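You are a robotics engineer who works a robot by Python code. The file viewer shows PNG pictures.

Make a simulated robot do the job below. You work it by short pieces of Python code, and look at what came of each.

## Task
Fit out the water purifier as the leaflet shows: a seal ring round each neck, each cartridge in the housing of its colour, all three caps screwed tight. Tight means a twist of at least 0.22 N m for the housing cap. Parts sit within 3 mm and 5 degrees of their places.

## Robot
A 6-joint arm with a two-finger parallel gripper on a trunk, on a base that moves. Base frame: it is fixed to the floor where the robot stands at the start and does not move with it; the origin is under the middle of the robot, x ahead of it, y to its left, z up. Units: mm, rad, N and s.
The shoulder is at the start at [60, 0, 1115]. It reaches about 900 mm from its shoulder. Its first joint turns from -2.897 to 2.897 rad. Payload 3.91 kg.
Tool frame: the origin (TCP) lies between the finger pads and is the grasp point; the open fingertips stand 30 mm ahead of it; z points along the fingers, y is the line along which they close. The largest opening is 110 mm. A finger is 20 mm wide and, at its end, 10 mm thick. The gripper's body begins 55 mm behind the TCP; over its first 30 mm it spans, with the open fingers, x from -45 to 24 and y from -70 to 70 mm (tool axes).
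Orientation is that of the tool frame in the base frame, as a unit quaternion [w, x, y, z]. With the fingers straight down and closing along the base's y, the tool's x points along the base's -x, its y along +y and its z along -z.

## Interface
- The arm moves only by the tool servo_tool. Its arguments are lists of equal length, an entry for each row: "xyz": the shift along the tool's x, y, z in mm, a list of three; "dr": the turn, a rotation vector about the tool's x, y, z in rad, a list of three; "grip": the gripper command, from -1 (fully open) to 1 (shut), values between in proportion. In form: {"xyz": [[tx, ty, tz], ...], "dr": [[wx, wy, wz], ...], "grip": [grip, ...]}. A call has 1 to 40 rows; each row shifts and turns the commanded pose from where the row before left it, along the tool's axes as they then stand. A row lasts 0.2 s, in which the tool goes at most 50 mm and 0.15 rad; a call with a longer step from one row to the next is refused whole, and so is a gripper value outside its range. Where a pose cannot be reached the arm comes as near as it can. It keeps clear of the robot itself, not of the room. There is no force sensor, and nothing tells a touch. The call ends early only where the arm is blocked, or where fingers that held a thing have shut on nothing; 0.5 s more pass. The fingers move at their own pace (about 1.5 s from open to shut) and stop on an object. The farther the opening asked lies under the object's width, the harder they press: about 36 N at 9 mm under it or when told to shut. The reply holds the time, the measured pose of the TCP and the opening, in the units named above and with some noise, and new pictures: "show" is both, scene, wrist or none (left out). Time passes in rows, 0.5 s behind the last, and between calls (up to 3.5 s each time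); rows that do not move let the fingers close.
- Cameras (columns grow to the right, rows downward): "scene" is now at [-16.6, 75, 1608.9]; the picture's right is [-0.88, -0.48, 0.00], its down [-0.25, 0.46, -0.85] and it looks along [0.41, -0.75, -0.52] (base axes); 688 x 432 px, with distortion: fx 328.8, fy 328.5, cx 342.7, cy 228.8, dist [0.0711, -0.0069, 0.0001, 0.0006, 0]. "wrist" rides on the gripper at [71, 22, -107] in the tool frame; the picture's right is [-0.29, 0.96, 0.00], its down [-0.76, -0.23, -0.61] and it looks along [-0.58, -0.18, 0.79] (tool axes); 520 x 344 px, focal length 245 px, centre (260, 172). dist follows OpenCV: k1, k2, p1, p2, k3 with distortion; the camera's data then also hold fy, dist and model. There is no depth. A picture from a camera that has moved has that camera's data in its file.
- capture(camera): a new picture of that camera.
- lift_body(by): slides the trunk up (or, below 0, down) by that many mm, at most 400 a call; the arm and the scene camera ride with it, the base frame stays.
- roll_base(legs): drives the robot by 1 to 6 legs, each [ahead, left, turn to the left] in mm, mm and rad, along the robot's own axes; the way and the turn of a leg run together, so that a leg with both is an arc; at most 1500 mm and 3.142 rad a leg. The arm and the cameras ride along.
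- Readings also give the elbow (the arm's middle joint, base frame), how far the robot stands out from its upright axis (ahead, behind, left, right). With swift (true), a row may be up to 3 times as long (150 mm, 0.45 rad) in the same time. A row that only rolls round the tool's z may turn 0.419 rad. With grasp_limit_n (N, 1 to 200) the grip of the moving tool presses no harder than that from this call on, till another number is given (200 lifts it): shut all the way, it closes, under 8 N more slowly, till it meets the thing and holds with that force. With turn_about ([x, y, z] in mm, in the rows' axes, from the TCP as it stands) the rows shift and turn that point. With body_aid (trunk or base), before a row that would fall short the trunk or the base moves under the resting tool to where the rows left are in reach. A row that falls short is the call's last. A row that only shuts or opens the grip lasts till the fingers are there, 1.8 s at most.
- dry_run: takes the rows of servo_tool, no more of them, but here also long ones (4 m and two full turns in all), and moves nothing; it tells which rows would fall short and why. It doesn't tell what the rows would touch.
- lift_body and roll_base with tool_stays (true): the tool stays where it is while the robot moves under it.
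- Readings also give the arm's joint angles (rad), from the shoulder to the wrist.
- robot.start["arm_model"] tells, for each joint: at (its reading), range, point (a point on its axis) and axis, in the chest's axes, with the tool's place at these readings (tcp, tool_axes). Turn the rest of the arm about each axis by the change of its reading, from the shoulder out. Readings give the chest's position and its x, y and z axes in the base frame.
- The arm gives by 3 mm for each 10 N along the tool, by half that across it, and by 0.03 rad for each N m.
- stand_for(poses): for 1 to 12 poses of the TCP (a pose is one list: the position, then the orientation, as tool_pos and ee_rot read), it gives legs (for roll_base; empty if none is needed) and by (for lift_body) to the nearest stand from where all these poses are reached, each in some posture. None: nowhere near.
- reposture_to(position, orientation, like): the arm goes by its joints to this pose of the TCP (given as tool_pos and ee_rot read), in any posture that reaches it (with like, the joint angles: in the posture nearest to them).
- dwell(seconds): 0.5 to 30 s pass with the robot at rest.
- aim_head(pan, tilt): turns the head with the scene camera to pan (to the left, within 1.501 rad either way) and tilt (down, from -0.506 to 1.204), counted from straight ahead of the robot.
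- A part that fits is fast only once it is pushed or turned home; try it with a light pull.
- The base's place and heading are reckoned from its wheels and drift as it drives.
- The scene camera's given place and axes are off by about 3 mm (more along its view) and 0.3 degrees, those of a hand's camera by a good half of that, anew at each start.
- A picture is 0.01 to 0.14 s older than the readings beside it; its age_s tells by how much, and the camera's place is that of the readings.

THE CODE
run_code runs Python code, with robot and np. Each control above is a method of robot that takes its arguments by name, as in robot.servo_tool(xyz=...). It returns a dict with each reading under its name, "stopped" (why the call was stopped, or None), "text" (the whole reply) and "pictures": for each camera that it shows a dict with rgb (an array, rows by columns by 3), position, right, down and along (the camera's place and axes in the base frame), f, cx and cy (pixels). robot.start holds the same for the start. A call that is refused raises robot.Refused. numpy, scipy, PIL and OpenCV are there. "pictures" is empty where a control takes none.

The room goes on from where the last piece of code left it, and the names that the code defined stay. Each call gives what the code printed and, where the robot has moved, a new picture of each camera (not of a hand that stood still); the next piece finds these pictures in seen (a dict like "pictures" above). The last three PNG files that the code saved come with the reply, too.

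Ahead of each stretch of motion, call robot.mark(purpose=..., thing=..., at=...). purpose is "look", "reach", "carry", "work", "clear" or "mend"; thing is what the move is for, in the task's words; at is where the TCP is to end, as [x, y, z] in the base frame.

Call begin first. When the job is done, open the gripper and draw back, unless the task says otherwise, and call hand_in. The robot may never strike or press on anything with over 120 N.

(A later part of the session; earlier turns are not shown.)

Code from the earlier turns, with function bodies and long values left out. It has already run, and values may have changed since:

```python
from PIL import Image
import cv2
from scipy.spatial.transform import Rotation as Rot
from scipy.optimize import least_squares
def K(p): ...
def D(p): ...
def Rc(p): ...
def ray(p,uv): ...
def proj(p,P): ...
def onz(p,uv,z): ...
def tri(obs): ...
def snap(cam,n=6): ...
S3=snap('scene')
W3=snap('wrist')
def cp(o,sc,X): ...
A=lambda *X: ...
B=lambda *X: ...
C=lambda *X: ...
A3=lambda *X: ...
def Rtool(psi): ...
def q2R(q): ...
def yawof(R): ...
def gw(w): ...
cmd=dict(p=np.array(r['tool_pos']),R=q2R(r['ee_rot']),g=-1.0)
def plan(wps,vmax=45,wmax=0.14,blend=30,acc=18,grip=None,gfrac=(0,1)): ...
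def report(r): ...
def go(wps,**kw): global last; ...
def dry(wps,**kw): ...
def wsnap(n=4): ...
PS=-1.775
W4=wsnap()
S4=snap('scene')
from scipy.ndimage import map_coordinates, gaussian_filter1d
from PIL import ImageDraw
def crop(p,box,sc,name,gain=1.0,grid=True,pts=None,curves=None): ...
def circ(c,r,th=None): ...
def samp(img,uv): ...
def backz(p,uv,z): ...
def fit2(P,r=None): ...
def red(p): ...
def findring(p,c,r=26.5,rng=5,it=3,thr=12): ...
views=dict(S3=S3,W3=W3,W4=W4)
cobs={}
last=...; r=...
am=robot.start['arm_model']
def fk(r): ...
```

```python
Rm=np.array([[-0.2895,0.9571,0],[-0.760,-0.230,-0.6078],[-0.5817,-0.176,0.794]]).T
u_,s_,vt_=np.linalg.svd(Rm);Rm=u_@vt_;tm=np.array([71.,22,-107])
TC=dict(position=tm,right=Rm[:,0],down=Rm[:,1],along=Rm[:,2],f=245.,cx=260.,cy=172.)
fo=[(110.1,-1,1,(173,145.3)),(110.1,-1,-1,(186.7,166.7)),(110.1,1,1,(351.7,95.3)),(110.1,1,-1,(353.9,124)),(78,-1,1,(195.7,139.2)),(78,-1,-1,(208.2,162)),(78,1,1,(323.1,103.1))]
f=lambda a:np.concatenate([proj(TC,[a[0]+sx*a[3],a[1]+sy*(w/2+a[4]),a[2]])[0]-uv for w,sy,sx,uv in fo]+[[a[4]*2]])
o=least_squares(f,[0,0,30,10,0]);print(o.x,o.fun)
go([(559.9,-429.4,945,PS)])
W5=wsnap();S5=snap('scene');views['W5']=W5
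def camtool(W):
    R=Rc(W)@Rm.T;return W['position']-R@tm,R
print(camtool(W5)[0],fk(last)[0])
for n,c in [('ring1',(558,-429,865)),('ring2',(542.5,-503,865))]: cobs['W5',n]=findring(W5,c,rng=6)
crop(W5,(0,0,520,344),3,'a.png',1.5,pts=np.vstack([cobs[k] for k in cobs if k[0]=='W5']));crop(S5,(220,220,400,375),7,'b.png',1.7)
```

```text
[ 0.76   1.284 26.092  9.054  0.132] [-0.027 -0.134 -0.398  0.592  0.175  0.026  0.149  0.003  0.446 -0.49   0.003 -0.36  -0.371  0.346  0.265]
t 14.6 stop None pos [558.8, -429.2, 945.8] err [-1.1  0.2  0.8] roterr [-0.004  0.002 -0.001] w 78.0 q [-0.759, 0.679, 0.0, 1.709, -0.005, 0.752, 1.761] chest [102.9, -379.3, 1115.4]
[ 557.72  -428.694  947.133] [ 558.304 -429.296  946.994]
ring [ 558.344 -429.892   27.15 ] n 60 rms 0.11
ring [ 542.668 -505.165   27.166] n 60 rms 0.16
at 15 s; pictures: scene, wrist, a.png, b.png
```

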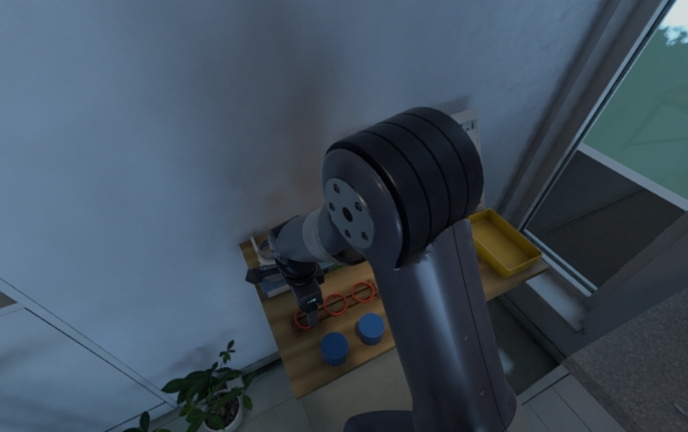

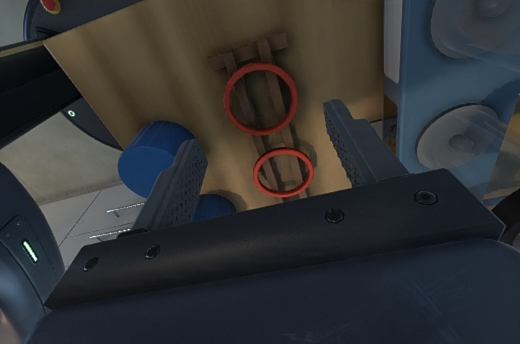

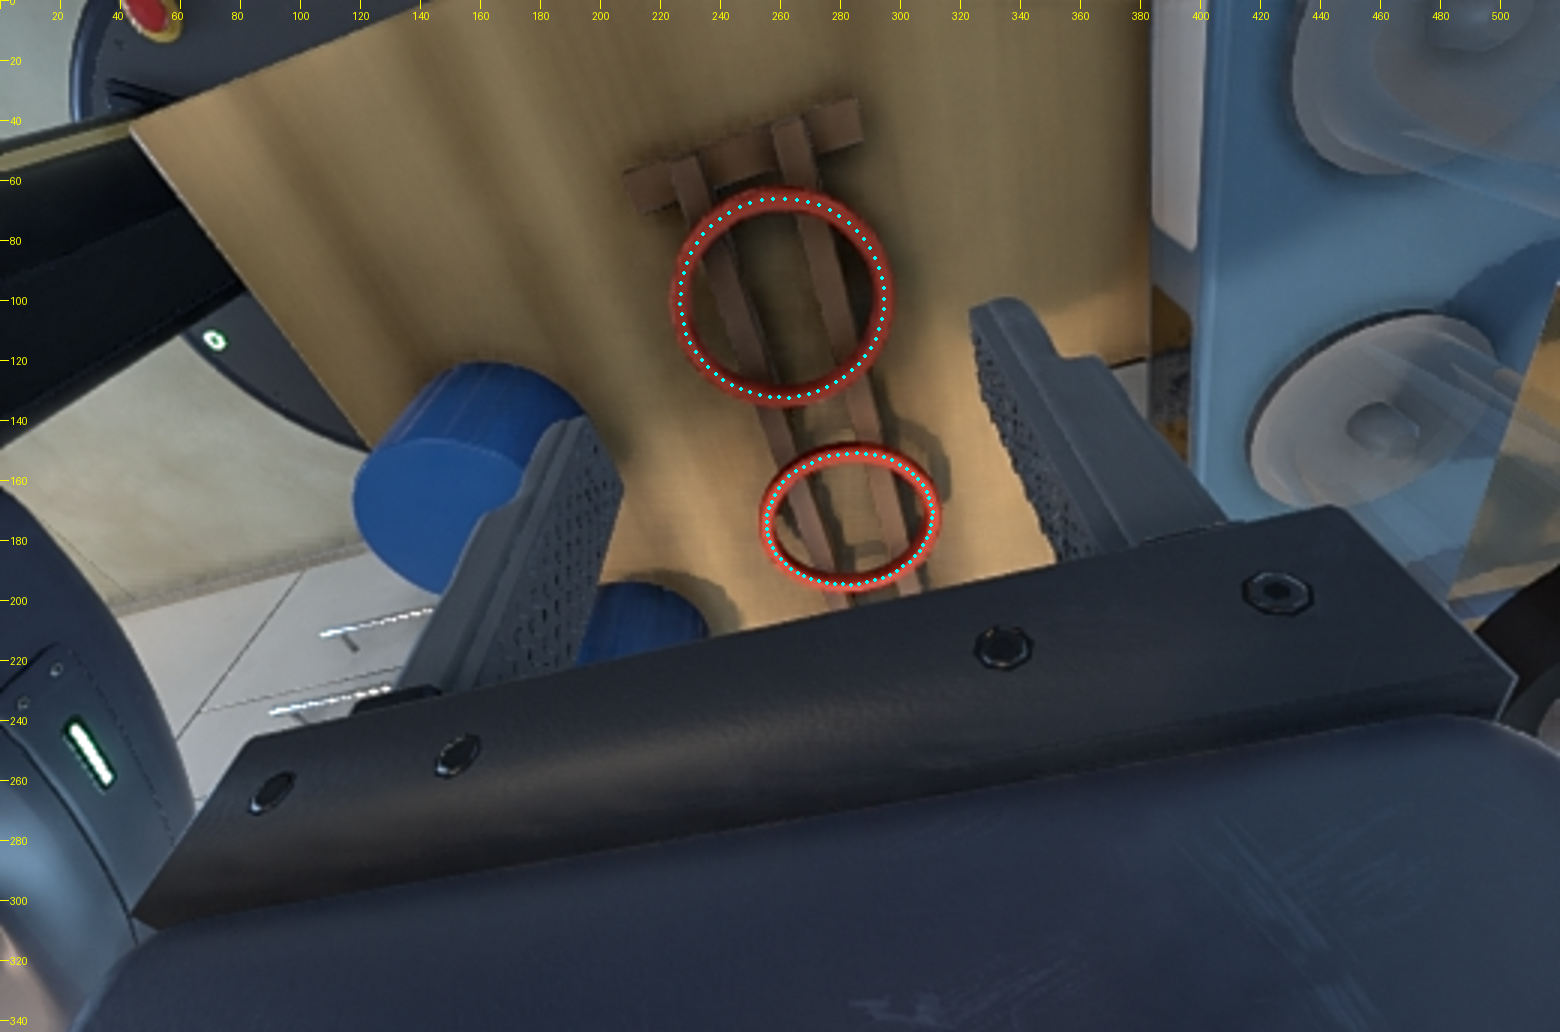

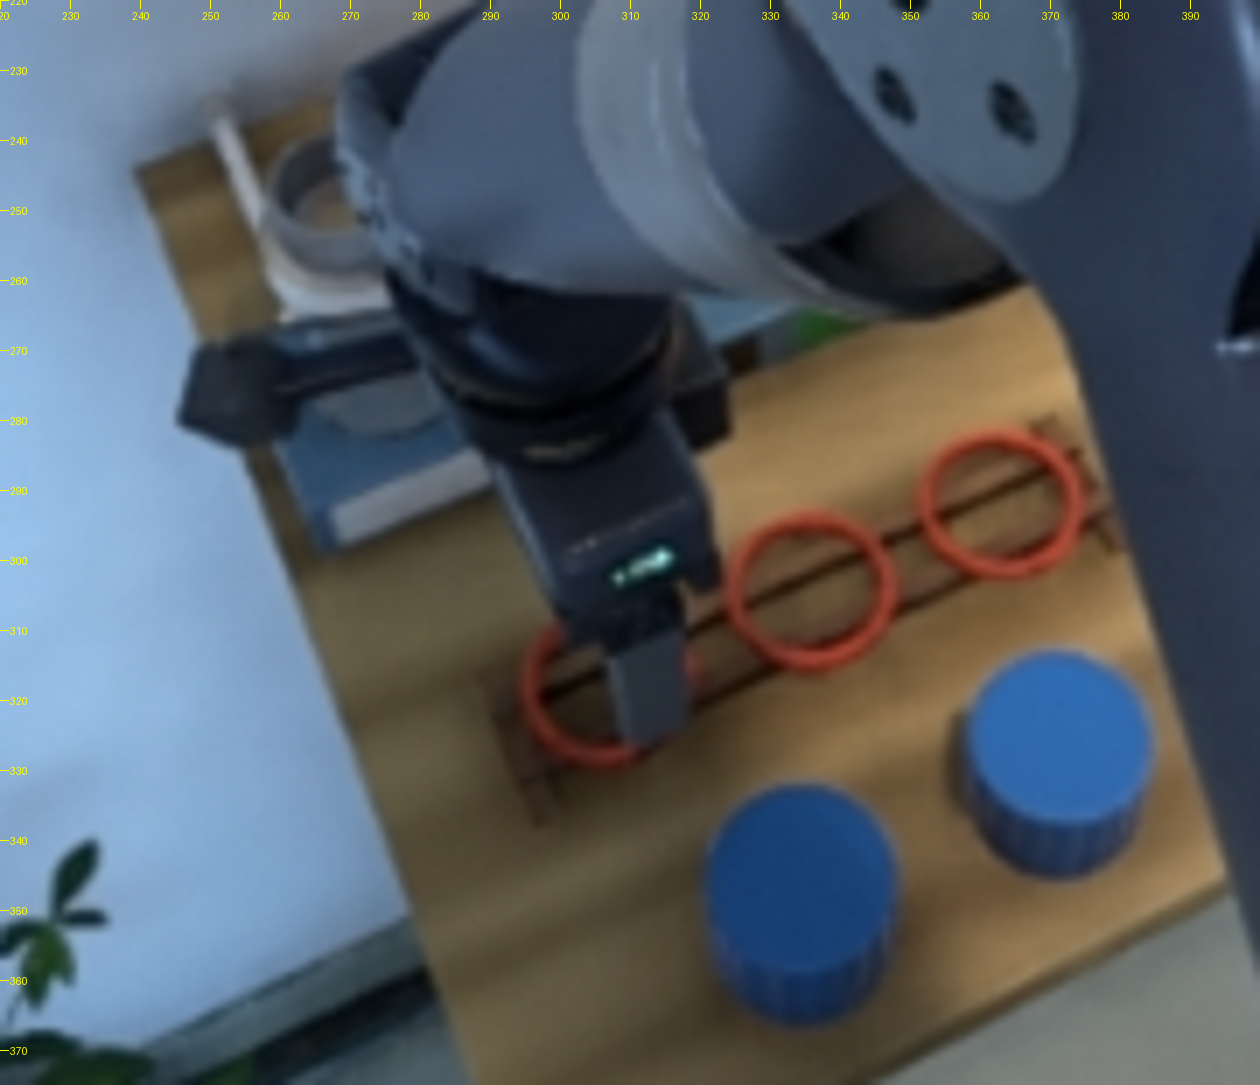

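```python
def findrim(p,c,r=21,rng=3,it=3,skip=None,mode='ridge',ang=(0,360),fixr=False,n=60,sig=None,quiet=False):
    c=np.array(c,float);a3=p['rgb'].astype(float);img=a3.mean(2);H,W=img.shape;r0=r
    for _ in range(it):
        th=np.radians(np.linspace(ang[0],ang[1],n,endpoint=False));out=[]
        uv0=proj(p,circ(c,r,th));uv1=proj(p,circ(c,r,th+.01));uvr=proj(p,circ(c,r+1,th))
        for a,b,e in zip(uv0,uv1,uvr):
            t=(b-a)/np.linalg.norm(b-a);nn=np.array([t[1],-t[0]]);k=nn@(e-a)
            if k<0: nn=-nn;k=-k
            if min(a)<3 or a[0]>W-3 or a[1]>H-3 or (skip and skip(a)):continue
            ds=np.arange(-8,8.01,.1);uv=a+ds[:,None]*nn
            if mode=='ridge': v=-gaussian_filter1d(samp(img,uv),10*(sig or max(.7,.7*k)),order=2)
            else: v=np.sqrt(sum(gaussian_filter1d(samp(a3[...,i],uv),10*(sig or .6),order=1)**2 for i in range(3)))
            v[np.abs(ds)>max(rng*k,1.)]=-1e9;i=v.argmax();out.append(uv[i])
        out=np.array(out);a,e=fit2(backz(p,out,c[2]),r0 if fixr else None);c[:2]=a[:2];r=a[2]
    ok=np.abs(e)<max(.3,3*np.median(np.abs(e)))
    if not quiet:print('rim',a,'n',ok.sum(),'rms',e[ok].std().round(2))
    return out[ok]
A4=lambda *X:cp((320,0),7,X);B4=lambda *X:cp((110,0),6,X);T=lambda *X:cp((0,0),3,X)
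cobs['W4','black']=findrim(W4,onz(W4,A4(787,815),1000))
cobs['W3','black']=findrim(W3,onz(W3,B(688,556),1000),skip=lambda a:a[1]>88 and a[0]<377)
cobs['W3','green']=findrim(W3,onz(W3,B(331,873),1000))
cobs['W3','white']=findrim(W3,onz(W3,B(1141,150),1000),rng=1.5,skip=lambda a:a[0]>447 and a[1]<34)
def findcap(p,uv,z=890,r=28,**kw): return findrim(p,onz(p,uv,z),r=r,mode='edge',**kw)
cobs['W3','cap3']=findcap(W3,C(250,315))
cobs['W4','cap2']=findcap(W4,B4(664,970),skip=lambda a:a[0]<210 and a[1]>149)
cobs['W4','cap1']=findcap(W4,B4(479,627))
cobs['W5','cap1']=findrim(W5,onz(W4,B4(479,627),890),r=28,mode='edge',skip=lambda a:a[0]+.62*(a[1]-157)>172)
pobs={'bolt':dict(S3=A(617,655),W3=B(347,247),W4=A4(84,582)),
'shelfFL':dict(W4=B4(74,98),W5=T(128,125)),
'plate':dict(S3=A(1152,570),W3=C(675,635),W4=B4(1230,1112)),
'plate2':dict(S3=cp((340,140),8,(470,1210)),W3=C(471,468),W4=B4(1003,1165)),
'lug1':dict(W3=B(360,174),W4=A4(22,528)),'lug2':dict(W3=B(287,258),W4=A4(33,650)),
'railA':dict(W4=B4(897,92),W5=T(786,120)),'railB':dict(W4=B4(768,137),W5=T(682,158)),
'footA':dict(W4=B4(981,61),W5=T(856,97)),'footB':dict(W4=B4(692,161),W5=T(621,174)),
'leaf':dict(S3=A(1008,460),W3=C(886,720)),'basec':dict(S3=A(968,425),W3=C(943,718)),'shelfc':dict(S3=A3(266,493),W3=B(1316,378))}
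def mk(p,pos,R):
    q=dict(p);q['position']=pos;q['right'],q['down'],q['along']=R.T;return q
def grp(n): return 'ring' if n.startswith('ring') else 'cap' if n.startswith('cap') else 'cart' if n.startswith('cart') else 'neck'
Z0=dict(ring=868,cap=890,neck=1000,cart=990);R0=dict(ring=26.5,cap=28,neck=21,cart=17)
def adj(p,mount,src='cam',d=np.zeros(6)):
    if src=='cam': tp,tR=camtool(p)
    elif src=='tool': tp,tR=p['tp'],camtool(p)[1]
    tR=Rot.from_rotvec(d[3:]/1000).as_matrix()@tR;tp=tp+d[:3]
    q=mk(p,tp+tR@(tm+mount[:3]),tR@Rot.from_rotvec(mount[3:]/1000).as_matrix()@Rm);q['TP']=tp;q['TR']=tR
    return q
def BA(src='cam',sp=.4,sr=.8,show=True):
    wv=[v for v in views if v[0]=='W'];cn=sorted({k[1] for k in cobs});gs=sorted({grp(n) for n in cn});pn=list(pobs)
    x0=[];ix={}
    def add(k,v): ix[k]=slice(len(x0),len(x0)+len(v));x0.extend(v)
    add('mount',[0]*6);add('scene',[0]*6);add('fing',[30,9])
    for v in wv:add(v,[0]*6)
    for g in gs:add('g'+g,[Z0[g],R0[g]])
    for n in cn:
        k=[k for k in cobs if k[1]==n][-1];add(n,fit2(backz(views[k[0]],cobs[k],Z0[grp(n)]))[0][:2])
    for n in pn:add(n,tri([(views[v],uv) for v,uv in pobs[n].items()])[0])
    def cams(x):
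        cs={v:adj(views[v],x[ix['mount']],src,x[ix[v]]) for v in wv}
        d=x[ix['scene']];cs['S3']=mk(S3,S3['position']+d[:3],Rot.from_rotvec(d[3:]/1000).as_matrix()@Rc(S3));return cs
    def f(x):
        cs=cams(x);m=x[ix['mount']];e=[m/[2,2,2.5,3.5,3.5,3.5],x[ix['scene']]/[4,4,4,6,6,6],(x[ix['fing']]-[29.5,9.5])/[1.,1]]
        for v in wv:e.append(x[ix[v]]/[sp,sp,sp,sr,sr,sr])
        tc=mk(TC,tm+m[:3],Rot.from_rotvec(m[3:]/1000).as_matrix()@Rm);fz,fw=x[ix['fing']]
        e.append((proj(tc,[[sx*fw,sy*w/2,fz] for w,sy,sx,uv in fo])-[o[3] for o in fo]).ravel()/.6)
        for (v,n),uv in cobs.items():
            z,r=x[ix['g'+grp(n)]];c=x[ix[n]];P=backz(cs[v],uv,z);dist=(np.r_[c,z]-cs[v]['position'])@cs[v]['along']
            e.append((np.hypot(*(P[:,:2]-c).T)-r)*cs[v]['f']/dist/((.5 if grp(n)=='ring' else .8)*(2 if v[0]=='S' else 1)))
        for n in pn:
            for v,uv in pobs[n].items():e.append((proj(cs[v],x[ix[n]])[0]-uv)/.5)
        return np.concatenate(e)
    o=least_squares(f,np.array(x0,float),loss='soft_l1',f_scale=1.5,max_nfev=25)
    sd=np.sqrt(np.diag(np.linalg.inv(o.jac.T@o.jac)))
    print(src,'cost',o.cost)
    if show:
        for k in ix:
            if show is True or k not in pn: print(k,o.x[ix[k]].round(2),'+-',sd[ix[k]].round(1))
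    return {k:o.x[ix[k]] for k in ix},cams(o.x)
sol,cams=BA('cam');_=BA('tool')
crop(W3,(150,0,480,160),4,'a.png',1.5,pts=np.vstack([cobs[k] for k in cobs if k[0]=='W3']))
crop(W4,(150,0,480,200),4,'b.png',1.5,pts=np.vstack([cobs[k] for k in cobs if k[0]=='W4']))
```

```text
rim [ 678.98  -517.135   21.496] n 60 rms 0.07
rim [ 678.071 -519.631   21.577] n 40 rms 0.14
rim [ 660.092 -607.78    21.757] n 52 rms 0.25
rim [ 696.258 -431.88    21.661] n 29 rms 0.2
rim [ 415.563 -637.177   29.112] n 57 rms 0.27
rim [ 438.542 -526.96    29.211] n 39 rms 0.21
rim [ 454.13  -433.079   29.492] n 44 rms 0.21
rim [ 451.989 -435.073   29.92 ] n 29 rms 0.31
cam cost 43.57026549685701
mount [-1.05 -2.21  3.15 -6.15  1.49 -0.83] +- [0.4 0.4 1.  2.  1.6 2.3]
scene [-2.22  3.63  2.41  1.52 -1.31  4.91] +- [2.8 3.2 2.9 3.9 3.7 3.7]
fing [29.26  9.05] +- [1.  0.2]
W3 [-0.03  0.61 -0.09  0.65 -0.05  0.01] +- [0.4 0.6 0.4 0.9 0.8 0.8]
W4 [-0.01 -0.37  0.64 -0.54  0.19  0.4 ] +- [0.3 0.4 0.4 0.9 0.8 0.8]
W5 [ 0.06 -0.15 -0.46  0.24 -0.04 -0.37] +- [0.3 0.3 0.5 0.8 0.8 0.8]
gcap [891.27  28.77] +- [1.5 0.1]
gneck [996.49  21.71] +- [1.3 0.1]
gring [865.29  26.49] +- [1.4 0.1]
black [ 678.71 -519.18] +- [0.5 0.7]
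cap1 [ 455.74 -433.33] +- [0.7 0.5]
cap2 [ 440.54 -525.62] +- [0.7 0.7]
cap3 [ 417.15 -634.66] +- [0.8 0.8]
green [ 660.52 -607.3 ] +- [0.6 0.7]
ring1 [ 558.06 -429.17] +- [0.4 0.4]
ring2 [ 542.78 -502.7 ] +- [0.5 0.5]
ring3 [ 527.71 -576.01] +- [0.6 0.7]
white [ 697.25 -431.17] +- [0.6 0.6]
bolt [ 627.86 -508.44  854.55] +- [0.8 0.9 2.6]
shelfFL [ 434.8  -317.6   846.23] +- [1.8 0.8 2.9]
plate [ 543.12 -663.98  859.94] +- [1.  1.6 2.7]
plate2 [ 475.37 -649.95  861.17] +- [0.9 1.4 2.4]
lug1 [ 621.13 -494.42  851.5 ] +- [0.7 0.9 2.8]
lug2 [ 615.36 -517.55  853.19] +- [0.8 1.  2.9]
railA [ 578.46 -393.84  849.77] +- [0.7 1.1 7.9]
railB [ 553.54 -387.64  859.75] +- [1.2 0.8 6. ]
footA [ 595.37 -397.04  852.3 ] +- [0.5 1.2 7.8]
footB [ 537.79 -384.03  856.26] +- [1.4 0.7 5.5]
leaf [ 609.65 -659.07  851.95] +- [2.3 2.6 6.4]
basec [ 616.26 -643.27  878.04] +- [2.4 2.4 6.1]
shelfc [ 877.18 -408.41  843.93] +- [4.4 1.3 5.6]
tool cost 45.84889738219414
mount [-0.96 -1.91  3.29 -4.31  0.54 -0.39] +- [0.4 0.4 1.  2.1 1.7 2.3]
scene [-1.78  3.82  2.74  1.31 -1.39  4.7 ] +- [2.8 3.3 3.  4.  3.7 3.7]
fing [29.26  9.05] +- [1.  0.2]
W3 [-0.01  0.61 -0.04  0.72 -0.05 -0.03] +- [0.4 0.6 0.4 1.  0.8 0.8]
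W4 [-0.5  -1.25  0.39 -0.72  0.47  0.44] +- [0.4 0.5 0.4 1.  0.9 0.8]
W5 [ 0.56  0.08 -0.37  0.3  -0.19 -0.37] +- [0.4 0.4 0.5 0.8 0.8 0.8]
gcap [889.76  28.88] +- [1.5 0.1]
gneck [995.09  21.76] +- [1.3 0.1]
gring [863.64  26.56] +- [1.4 0.1]
black [ 680.67 -519.71] +- [0.6 0.7]
cap1 [ 456.91 -433.77] +- [0.8 0.6]
cap2 [ 441.57 -526.37] +- [0.8 0.8]
cap3 [ 418.06 -635.69] +- [0.8 0.8]
green [ 662.4  -608.16] +- [0.7 0.7]
ring1 [ 559.49 -429.62] +- [0.5 0.5]
ring2 [ 544.14 -503.35] +- [0.6 0.5]
ring3 [ 528.99 -576.92] +- [0.6 0.7]
white [ 699.15 -431.46] +- [0.7 0.7]
bolt [ 629.47 -509.16  852.74] +- [0.9 0.9 2.6]
shelfFL [ 435.74 -317.69  844.37] +- [1.9 0.8 2.9]
plate [ 544.43 -665.18  858.32] +- [1.  1.6 2.7]
plate2 [ 476.46 -651.04  859.7 ] +- [1.  1.4 2.4]
lug1 [ 622.72 -495.1   849.63] +- [0.8 0.9 2.8]
lug2 [ 616.93 -518.3   851.36] +- [0.8 1.  2.9]
railA [ 579.96 -394.14  848.69] +- [0.8 1.1 8. ]
railB [ 555.06 -387.95  858.52] +- [1.2 0.8 6.1]
footA [ 596.87 -397.35  851.13] +- [0.6 1.2 7.9]
footB [ 539.26 -384.36  854.87] +- [1.5 0.7 5.5]
leaf [ 611.28 -660.39  850.02] +- [2.3 2.6 6.4]
basec [ 617.93 -644.5   876.19] +- [2.4 2.4 6.1]
shelfc [ 879.7  -408.97  841.78] +- [4.5 1.3 5.7]
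at 15 s; pictures: a.png, b.png
```

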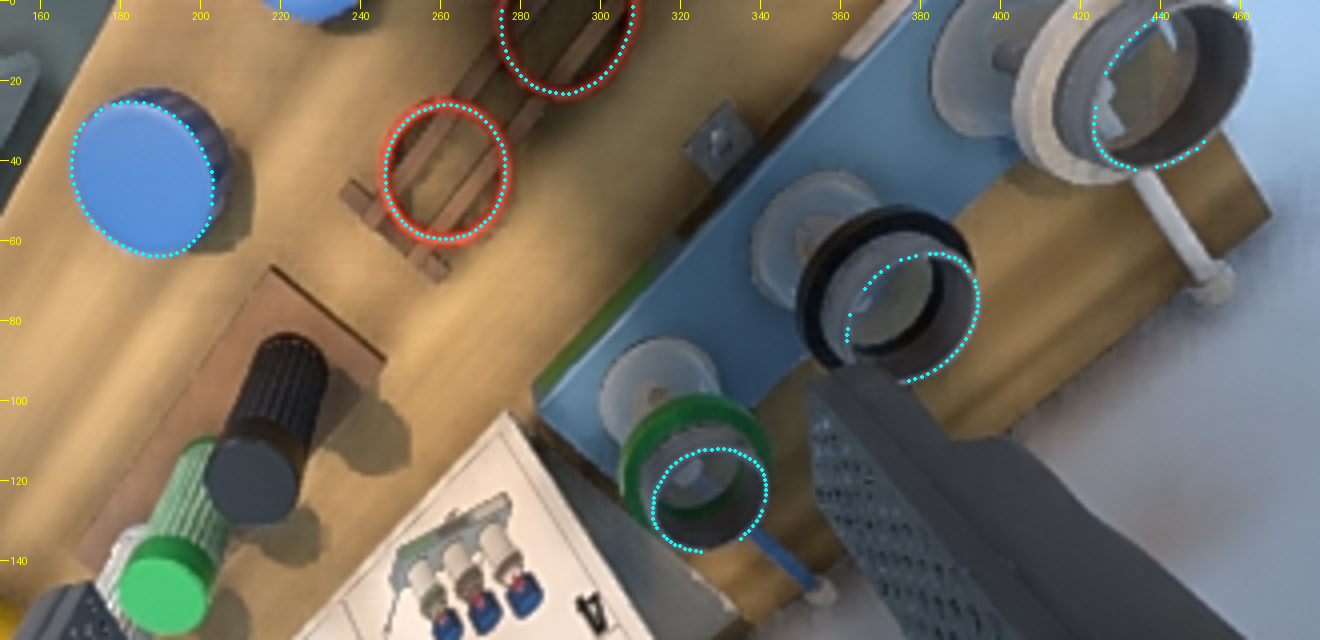

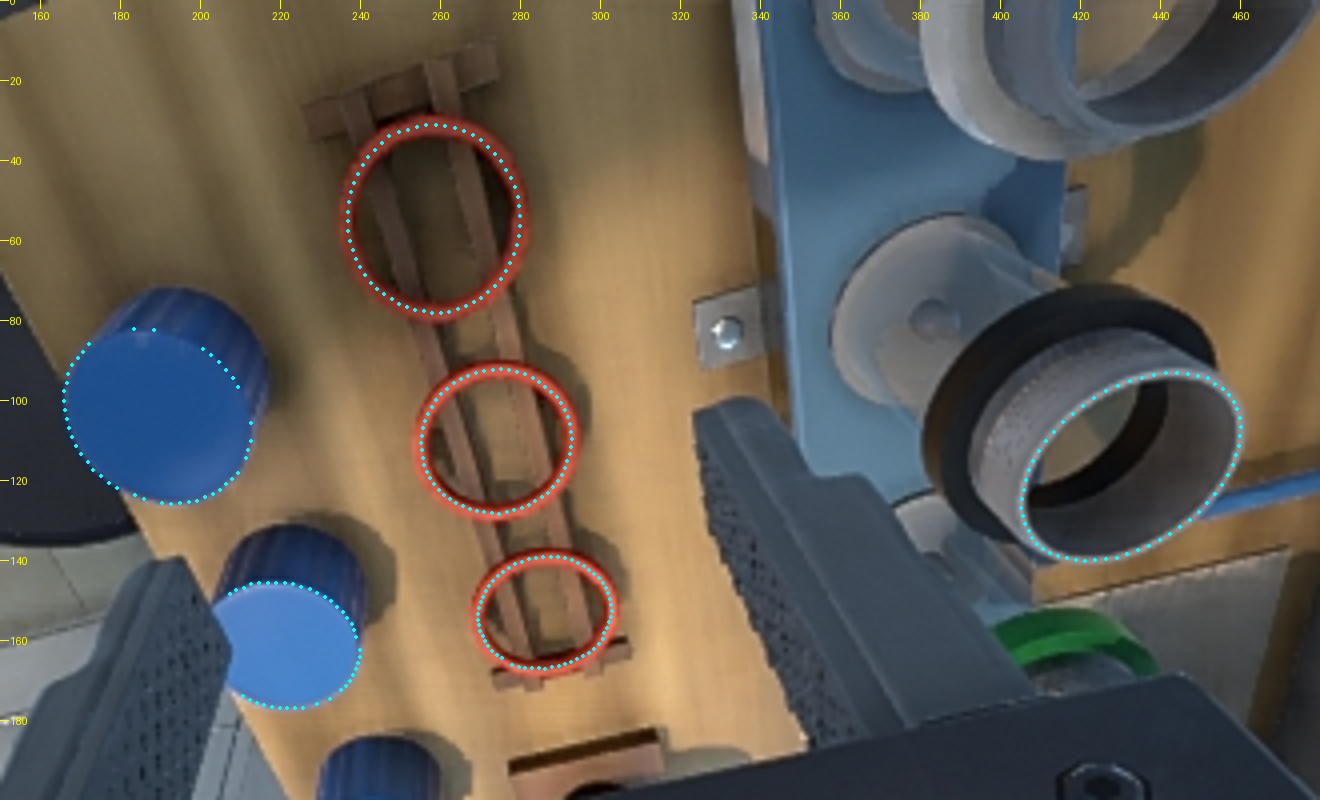

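```python
mount=sol['mount']
def fitzr(p,c,uvs,z0,r0):
    f=lambda a:np.hypot(*(backz(p,uvs,a[0])[:,:2]-c).T)-a[1]
    o=least_squares(f,[z0,r0]);return o.x,o.fun.round(1)
c4=cams['W4']
print('neck top outer',fitzr(c4,sol['black'],[A4(*x) for x in [(988,752),(875,643),(587,880),(722,986),(920,895),(745,672),(830,962)]],996,22))
print('neck base',fitzr(c4,sol['black'],[A4(*x) for x in [(503,800),(560,680),(660,600),(770,574),(850,590)]],976,22))
print('collar top',fitzr(c4,sol['black'],[A4(*x) for x in [(457,800),(750,525),(580,948),(490,895)]],976,29))
print('collar bottom',fitzr(c4,sol['black'],[A4(*x) for x in [(422,770),(500,608),(600,530),(730,495),(830,515)]],966,29))
print('cap bottom',fitzr(c4,sol['cap1'],[B4(*x) for x in [(500,430),(600,468),(644,560),(440,446)]],850,29))
print('cap2 bottom',fitzr(c4,sol['cap2'],[B4(*x) for x in [(680,785),(760,820),(789,880),(600,818)]],850,29))
go([(560.2,-429.7,888.6,PS)],grip=gw(72))
def intool(W,n,z,uv,r=None):
    q=adj(W,mount);a,e=fit2(backz(q,uv,z));
    if r: 
        z=q['position'][2]-(q['position'][2]-z)*r/a[2];a,e=fit2(backz(q,uv,z))
    P=np.r_[a[:2],z];print(n,'world',P.round(2),'r',a[2].round(2),'in tool',(q['TR'].T@(P-q['TP'])).round(2),'TP',q['TP'].round(2),'TP-cmd',(q['TP']-W['cp']).round(2));return P
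W6=wsnap();uv=findring(adj(W6,mount),(*sol['ring1'],865.3),rng=4.5);views['W6']=W6;cobs['W6','ring1']=uv
intool(W6,'ring1',865.3,uv,26.5)
crop(W6,(130,60,400,240),5,'a.png',1.6,pts=uv)
```

```text
neck top outer (array([996.381,  22.953]), array([-0.5, -0.2,  0. , -0.4,  0.2,  0.4,  0.6]))
neck base (array([975.563,  24.352]), array([ 0.1, -0.1,  0.2, -0.3,  0.1]))
collar top (array([973.56 ,  29.437]), array([ 0.2,  0.2,  0.3, -0.7]))
collar bottom (array([963.259,  30.352]), array([-0.1,  0. ,  0.2, -0.2,  0.1]))
cap bottom (array([844.244,  28.821]), array([-0.5,  0.3,  0.2, -0. ]))
cap2 bottom (array([846.779,  28.455]), array([ 0.1,  0.2,  0.6, -0.9]))
t 15.8 stop None pos [558.4, -429.6, 887.7] err [-1.8  0.1 -0.9] roterr [-0.005  0.003 -0.001] w 72.0 q [-0.756, 0.817, 0.0, 1.712, -0.007, 0.614, 1.761] chest [102.9, -379.3, 1115.4]
ring [ 556.751 -429.122   26.314] n 60 rms 0.15
ring1 world [ 556.52 -429.57  864.4 ] r 26.5 in tool [ 0.93  0.11 24.21] TP [ 556.27 -430.34  888.61] TP-cmd [-3.93 -0.64  0.01]
at 16 s; pictures: scene, wrist, a.png
```

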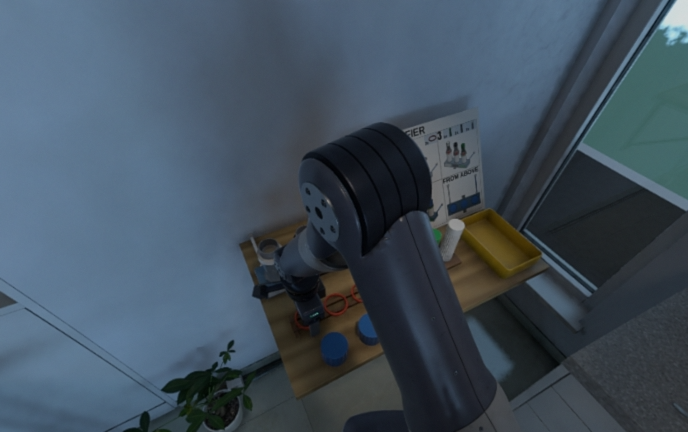

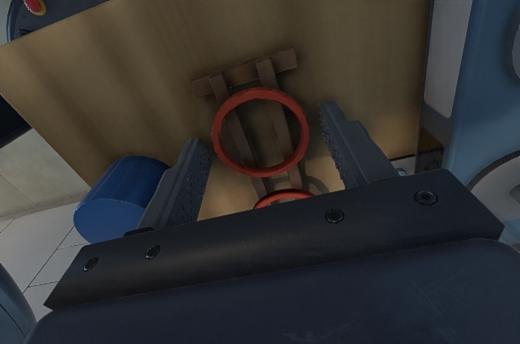

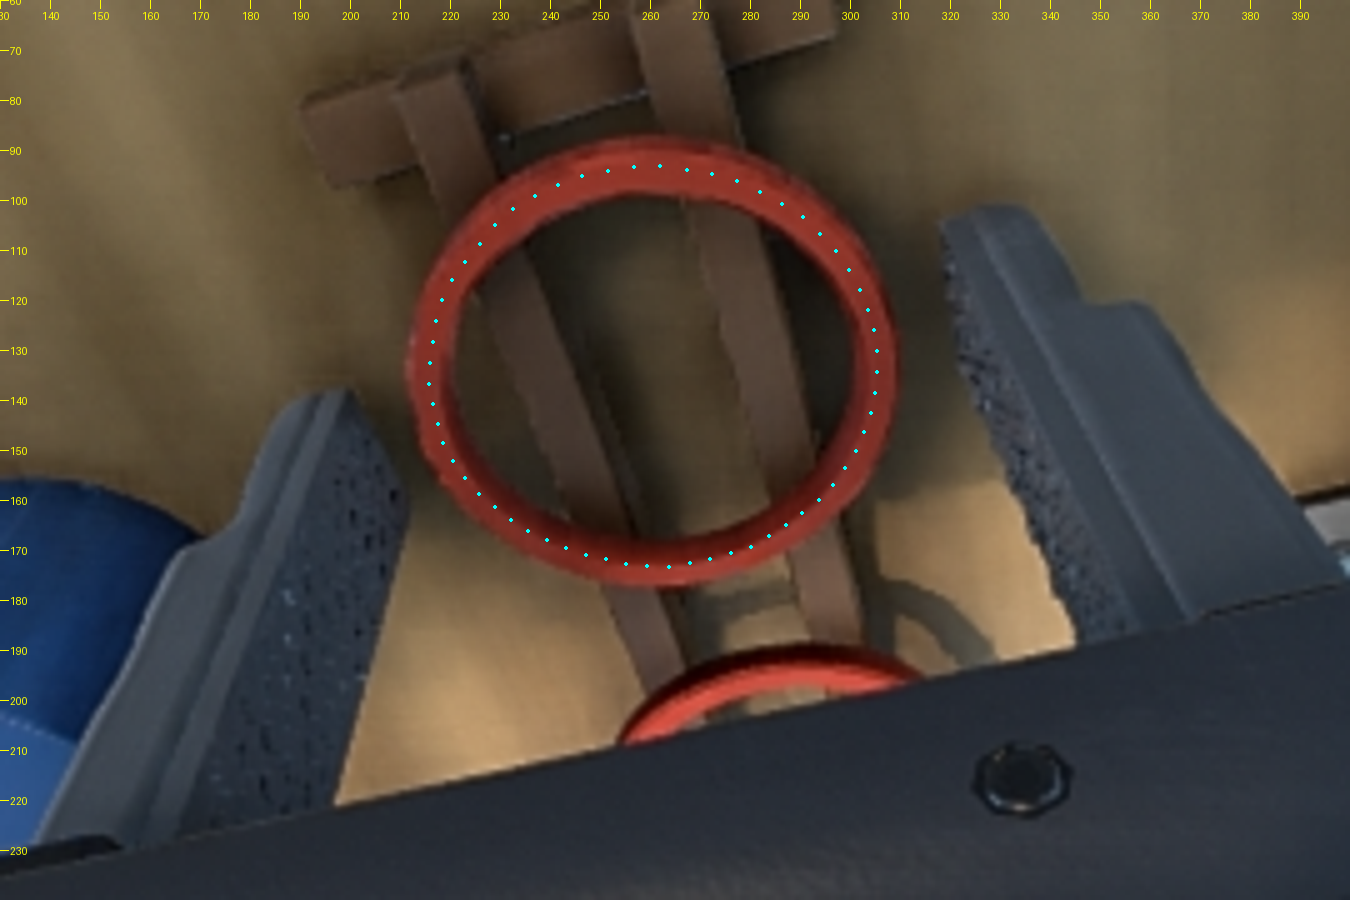

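```python
def grip(w=None,g=None,limit=None,n=1):
    global last
    g=gw(w) if g is None else g
    kw={} if limit is None else dict(grasp_limit_n=limit)
    r=robot.servo_tool(xyz=[[0,0,0]]*n,dr=[[0,0,0]]*n,grip=[g]*n,**kw);last=r;cmd['g']=g;report(r);return r
W6['fk']=fk(last);W3['cp']=W3['tp'];W3['fk']=(np.array([523.0,-570.2,1237.6]),W3['tR']);W4['fk']=(np.array([558.12,-432.84,1086.7]),W4['tR']);W5['fk']=(np.array([558.3,-429.3,947.0]),W5['tR'])
print(W6['fk'][0])
_ws=wsnap
def wsnap(n=4):
    p=_ws(n);p['fk']=fk(last);p['q']=last['joint angles'];return p
r=grip(g=1,limit=12)
assert 52<r['gripper_width']<61
robot.mark(purpose="carry",thing="first seal ring to the white housing's neck",at=[698,-432,1005])
go([(562,-429.7,1052,PS),(698.5,-432,1048,PS),(698.5,-432,1034,PS)],blend=[55,12])
W7=wsnap();S7=snap('scene')
def heldring(W,z=24.2):
    q=adj(W,mount);c=q['TP']+q['TR']@[0.5,0,z]
    uv=findring(q,c,rng=4.5);return intool(W,'held',c[2],uv,26.5),uv
P,uv=heldring(W7)
q=adj(W7,mount);un=findrim(q,(*sol['white'],996.5),r=21.7)
print(W7['fk'][0])
crop(W7,(130,40,400,240),5,'a.png',1.6,pts=np.vstack([uv,un]));crop(S7,(200,180,380,320),7,'b.png',1.7)
```

```text
[ 557.868 -430.668  889.286]
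t 17.5 stop None pos [559.6, -430.9, 888.3] err [-0.6 -1.2 -0.3] roterr [-0.003  0.     0.002] w 57.3 q [-0.752, 0.817, 0.0, 1.71, 0.0, 0.614, 1.751] chest [102.9, -379.3, 1115.4]
t 19.6 stop None pos [698.0, -430.4, 1036.4] err [-0.5  1.6  2.4] roterr [-0.003  0.003  0.002] w 57.2 q [-0.759, 0.829, 0.0, 1.089, 0.0, 1.227, 1.756] chest [101.9, -379.0, 1115.4]
ring [ 697.873 -428.481   26.47 ] n 58 rms 0.22
held world [ 697.82 -428.57 1010.17] r 26.5 in tool [ 1.11 -0.39 24.44] TP [ 698.05 -429.73 1034.61] TP-cmd [-0.45  2.27  0.61]
rim [ 696.209 -430.898   21.095] n 48 rms 0.51
[ 696.832 -430.631 1035.73 ]
at 20 s; pictures: scene, wrist, a.png, b.png
```

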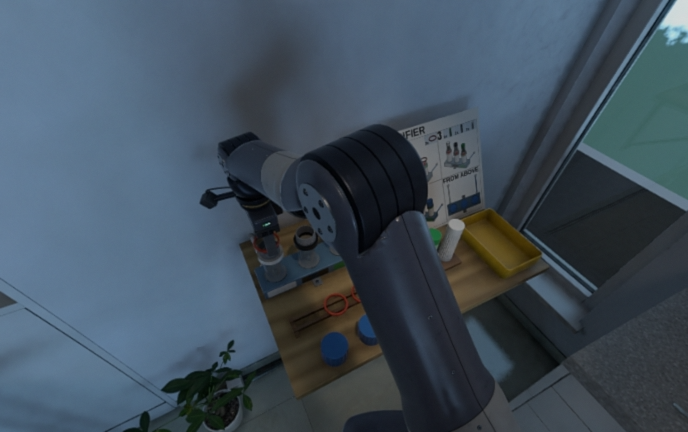

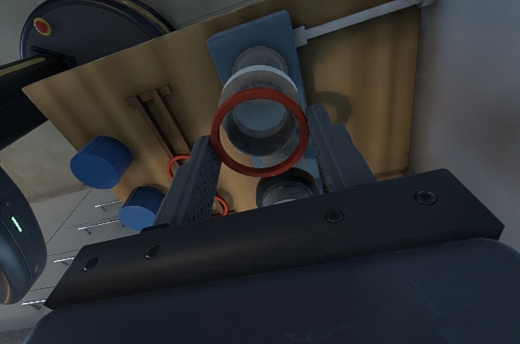

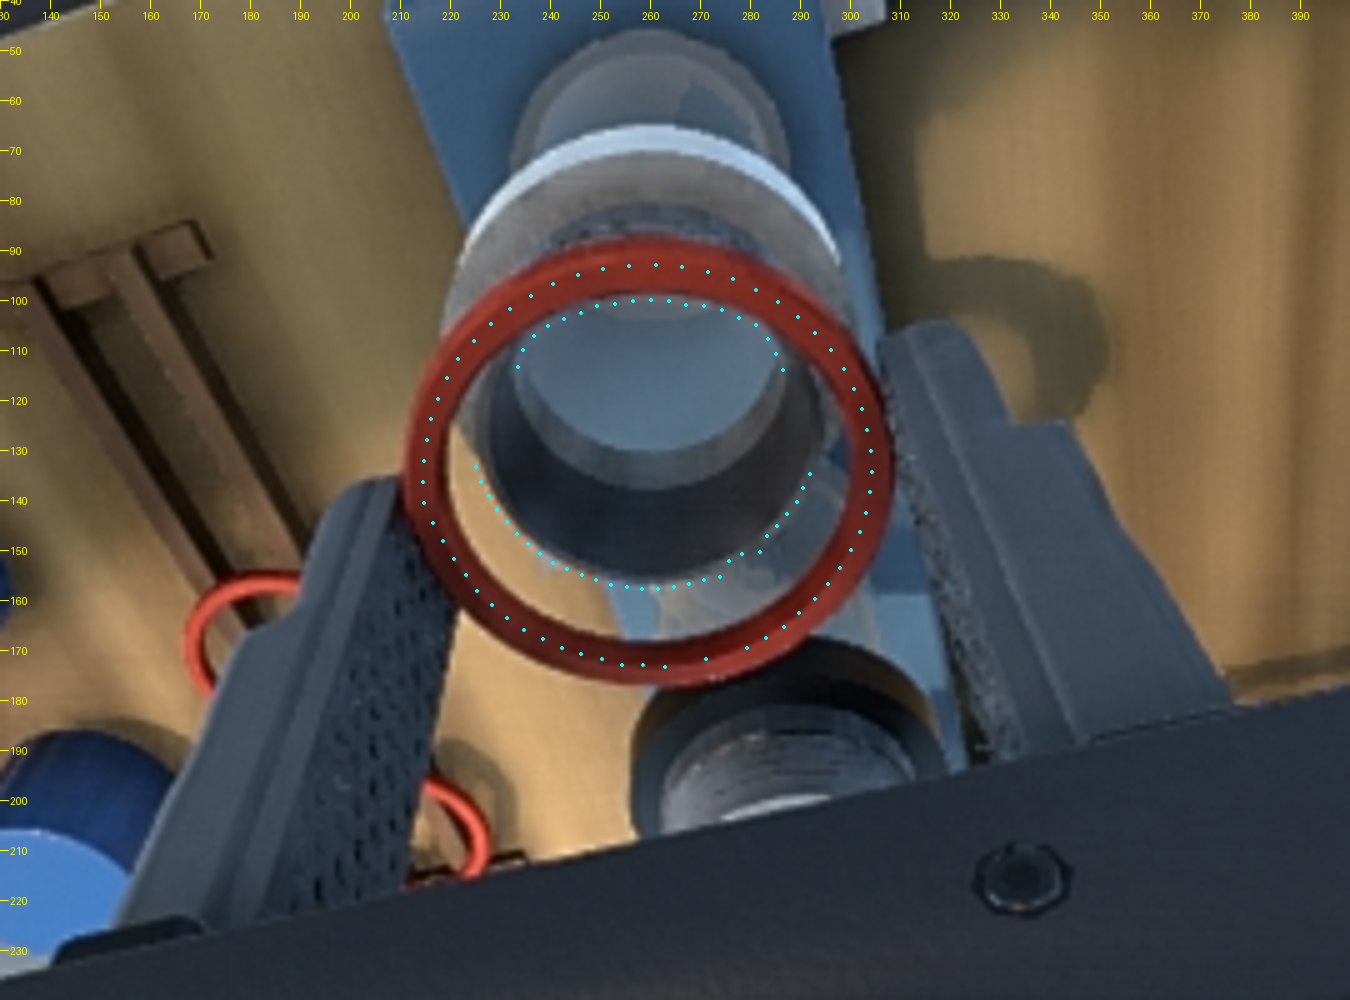

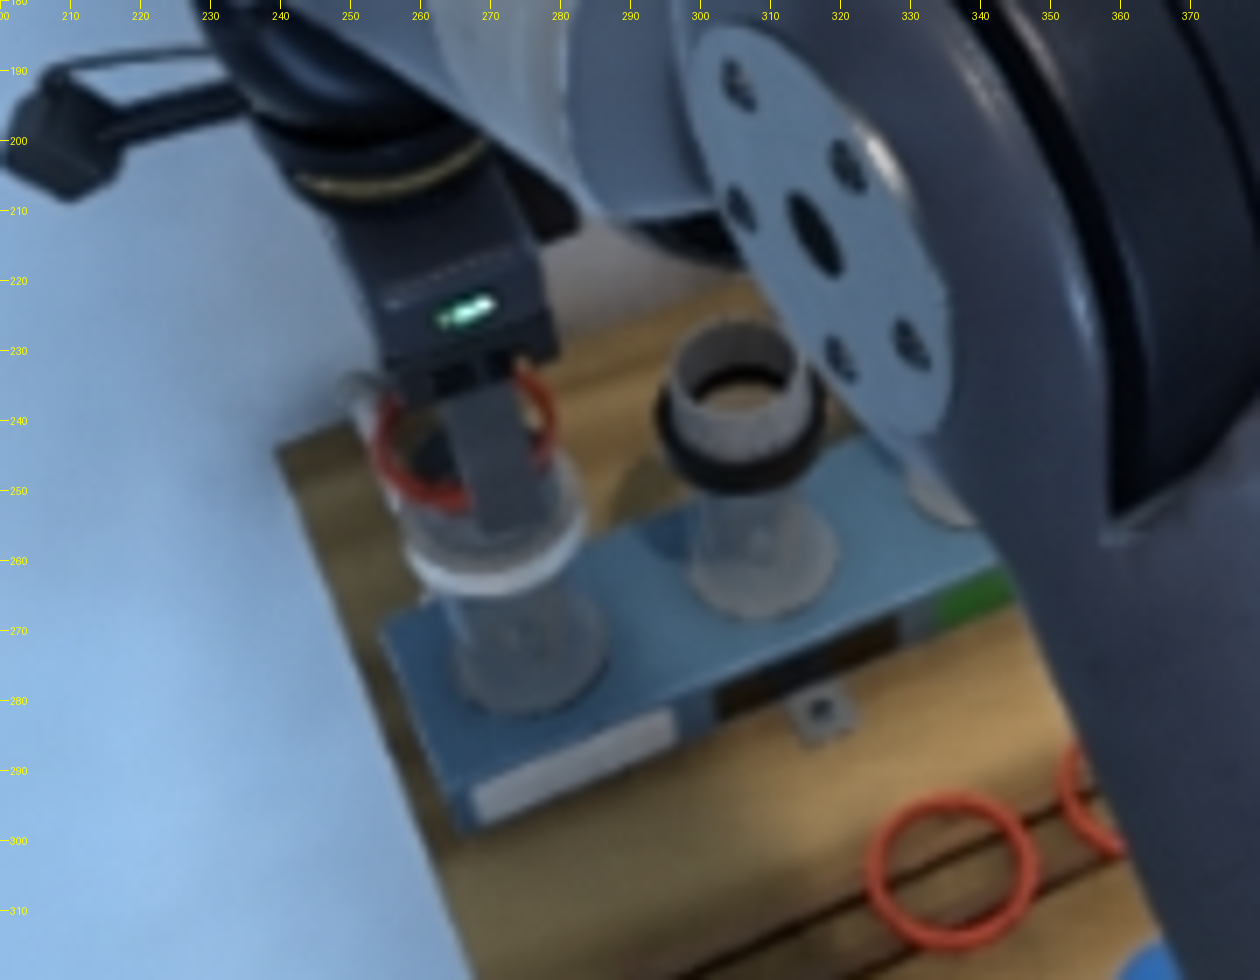

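```python
c=sol['white']
def isred(p):
    R_=cv2.dilate((red(p)>8).astype(np.uint8),np.ones((5,5),np.uint8))
    return lambda a:R_[int(a[1]),int(a[0])]>0
sk=isred(q)
cam_az=np.degrees(np.arctan2(*(q['position'][:2]-c)[::-1]));print(cam_az)
E=lambda *X:cp((130,40),5,X)
print('collar top',fitzr(q,c,[E(648,150),E(560,168),E(740,170),E(480,235),E(820,237),E(443,310),E(852,310)],975,30))
print('collar bot',fitzr(q,c,[E(648,124),E(560,144),E(740,147),E(500,190),E(800,194)],965,30))
print('inner far top',fitzr(q,c,[E(650,578),E(560,553),E(490,440),E(813,430),E(740,555)],996,21))
print('inner far neck bottom',fitzr(q,c,[E(650,490),E(560,457),E(515,390),E(787,390),E(740,460)],975,21))
a=q['rgb'];g_=255*(np.clip(a/160,0,1))**.7
crop(g_,(205,40,315,185),9,'a.png',1)
cs=[proj(q,circ((*c,z),r_)) for z,r_ in [(996.5,22.7),(996.5,20.7),(974.5,30),(964,30),(974.5,22.7),(974.5,20.7)]]
crop(g_,(205,40,315,185),9,'b.png',1,curves=cs)
```

```text
62.349141673239195
collar top (array([969.958,  30.19 ]), array([ 0. ,  0.4, -0.2,  0.3, -0.6,  0.9, -0.7]))
collar bot (array([956.223,  30.072]), array([ 0. ,  0.3, -0.4,  0.5, -0.5]))
inner far top (array([994.204,  21.017]), array([-0.1,  0.2,  0.3, -0.4, -0.1]))
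inner far neck bottom (array([969.948,  20.461]), array([ 0.1,  0.1,  0.3, -0.3, -0.1]))
at 20 s; pictures: a.png, b.png
```

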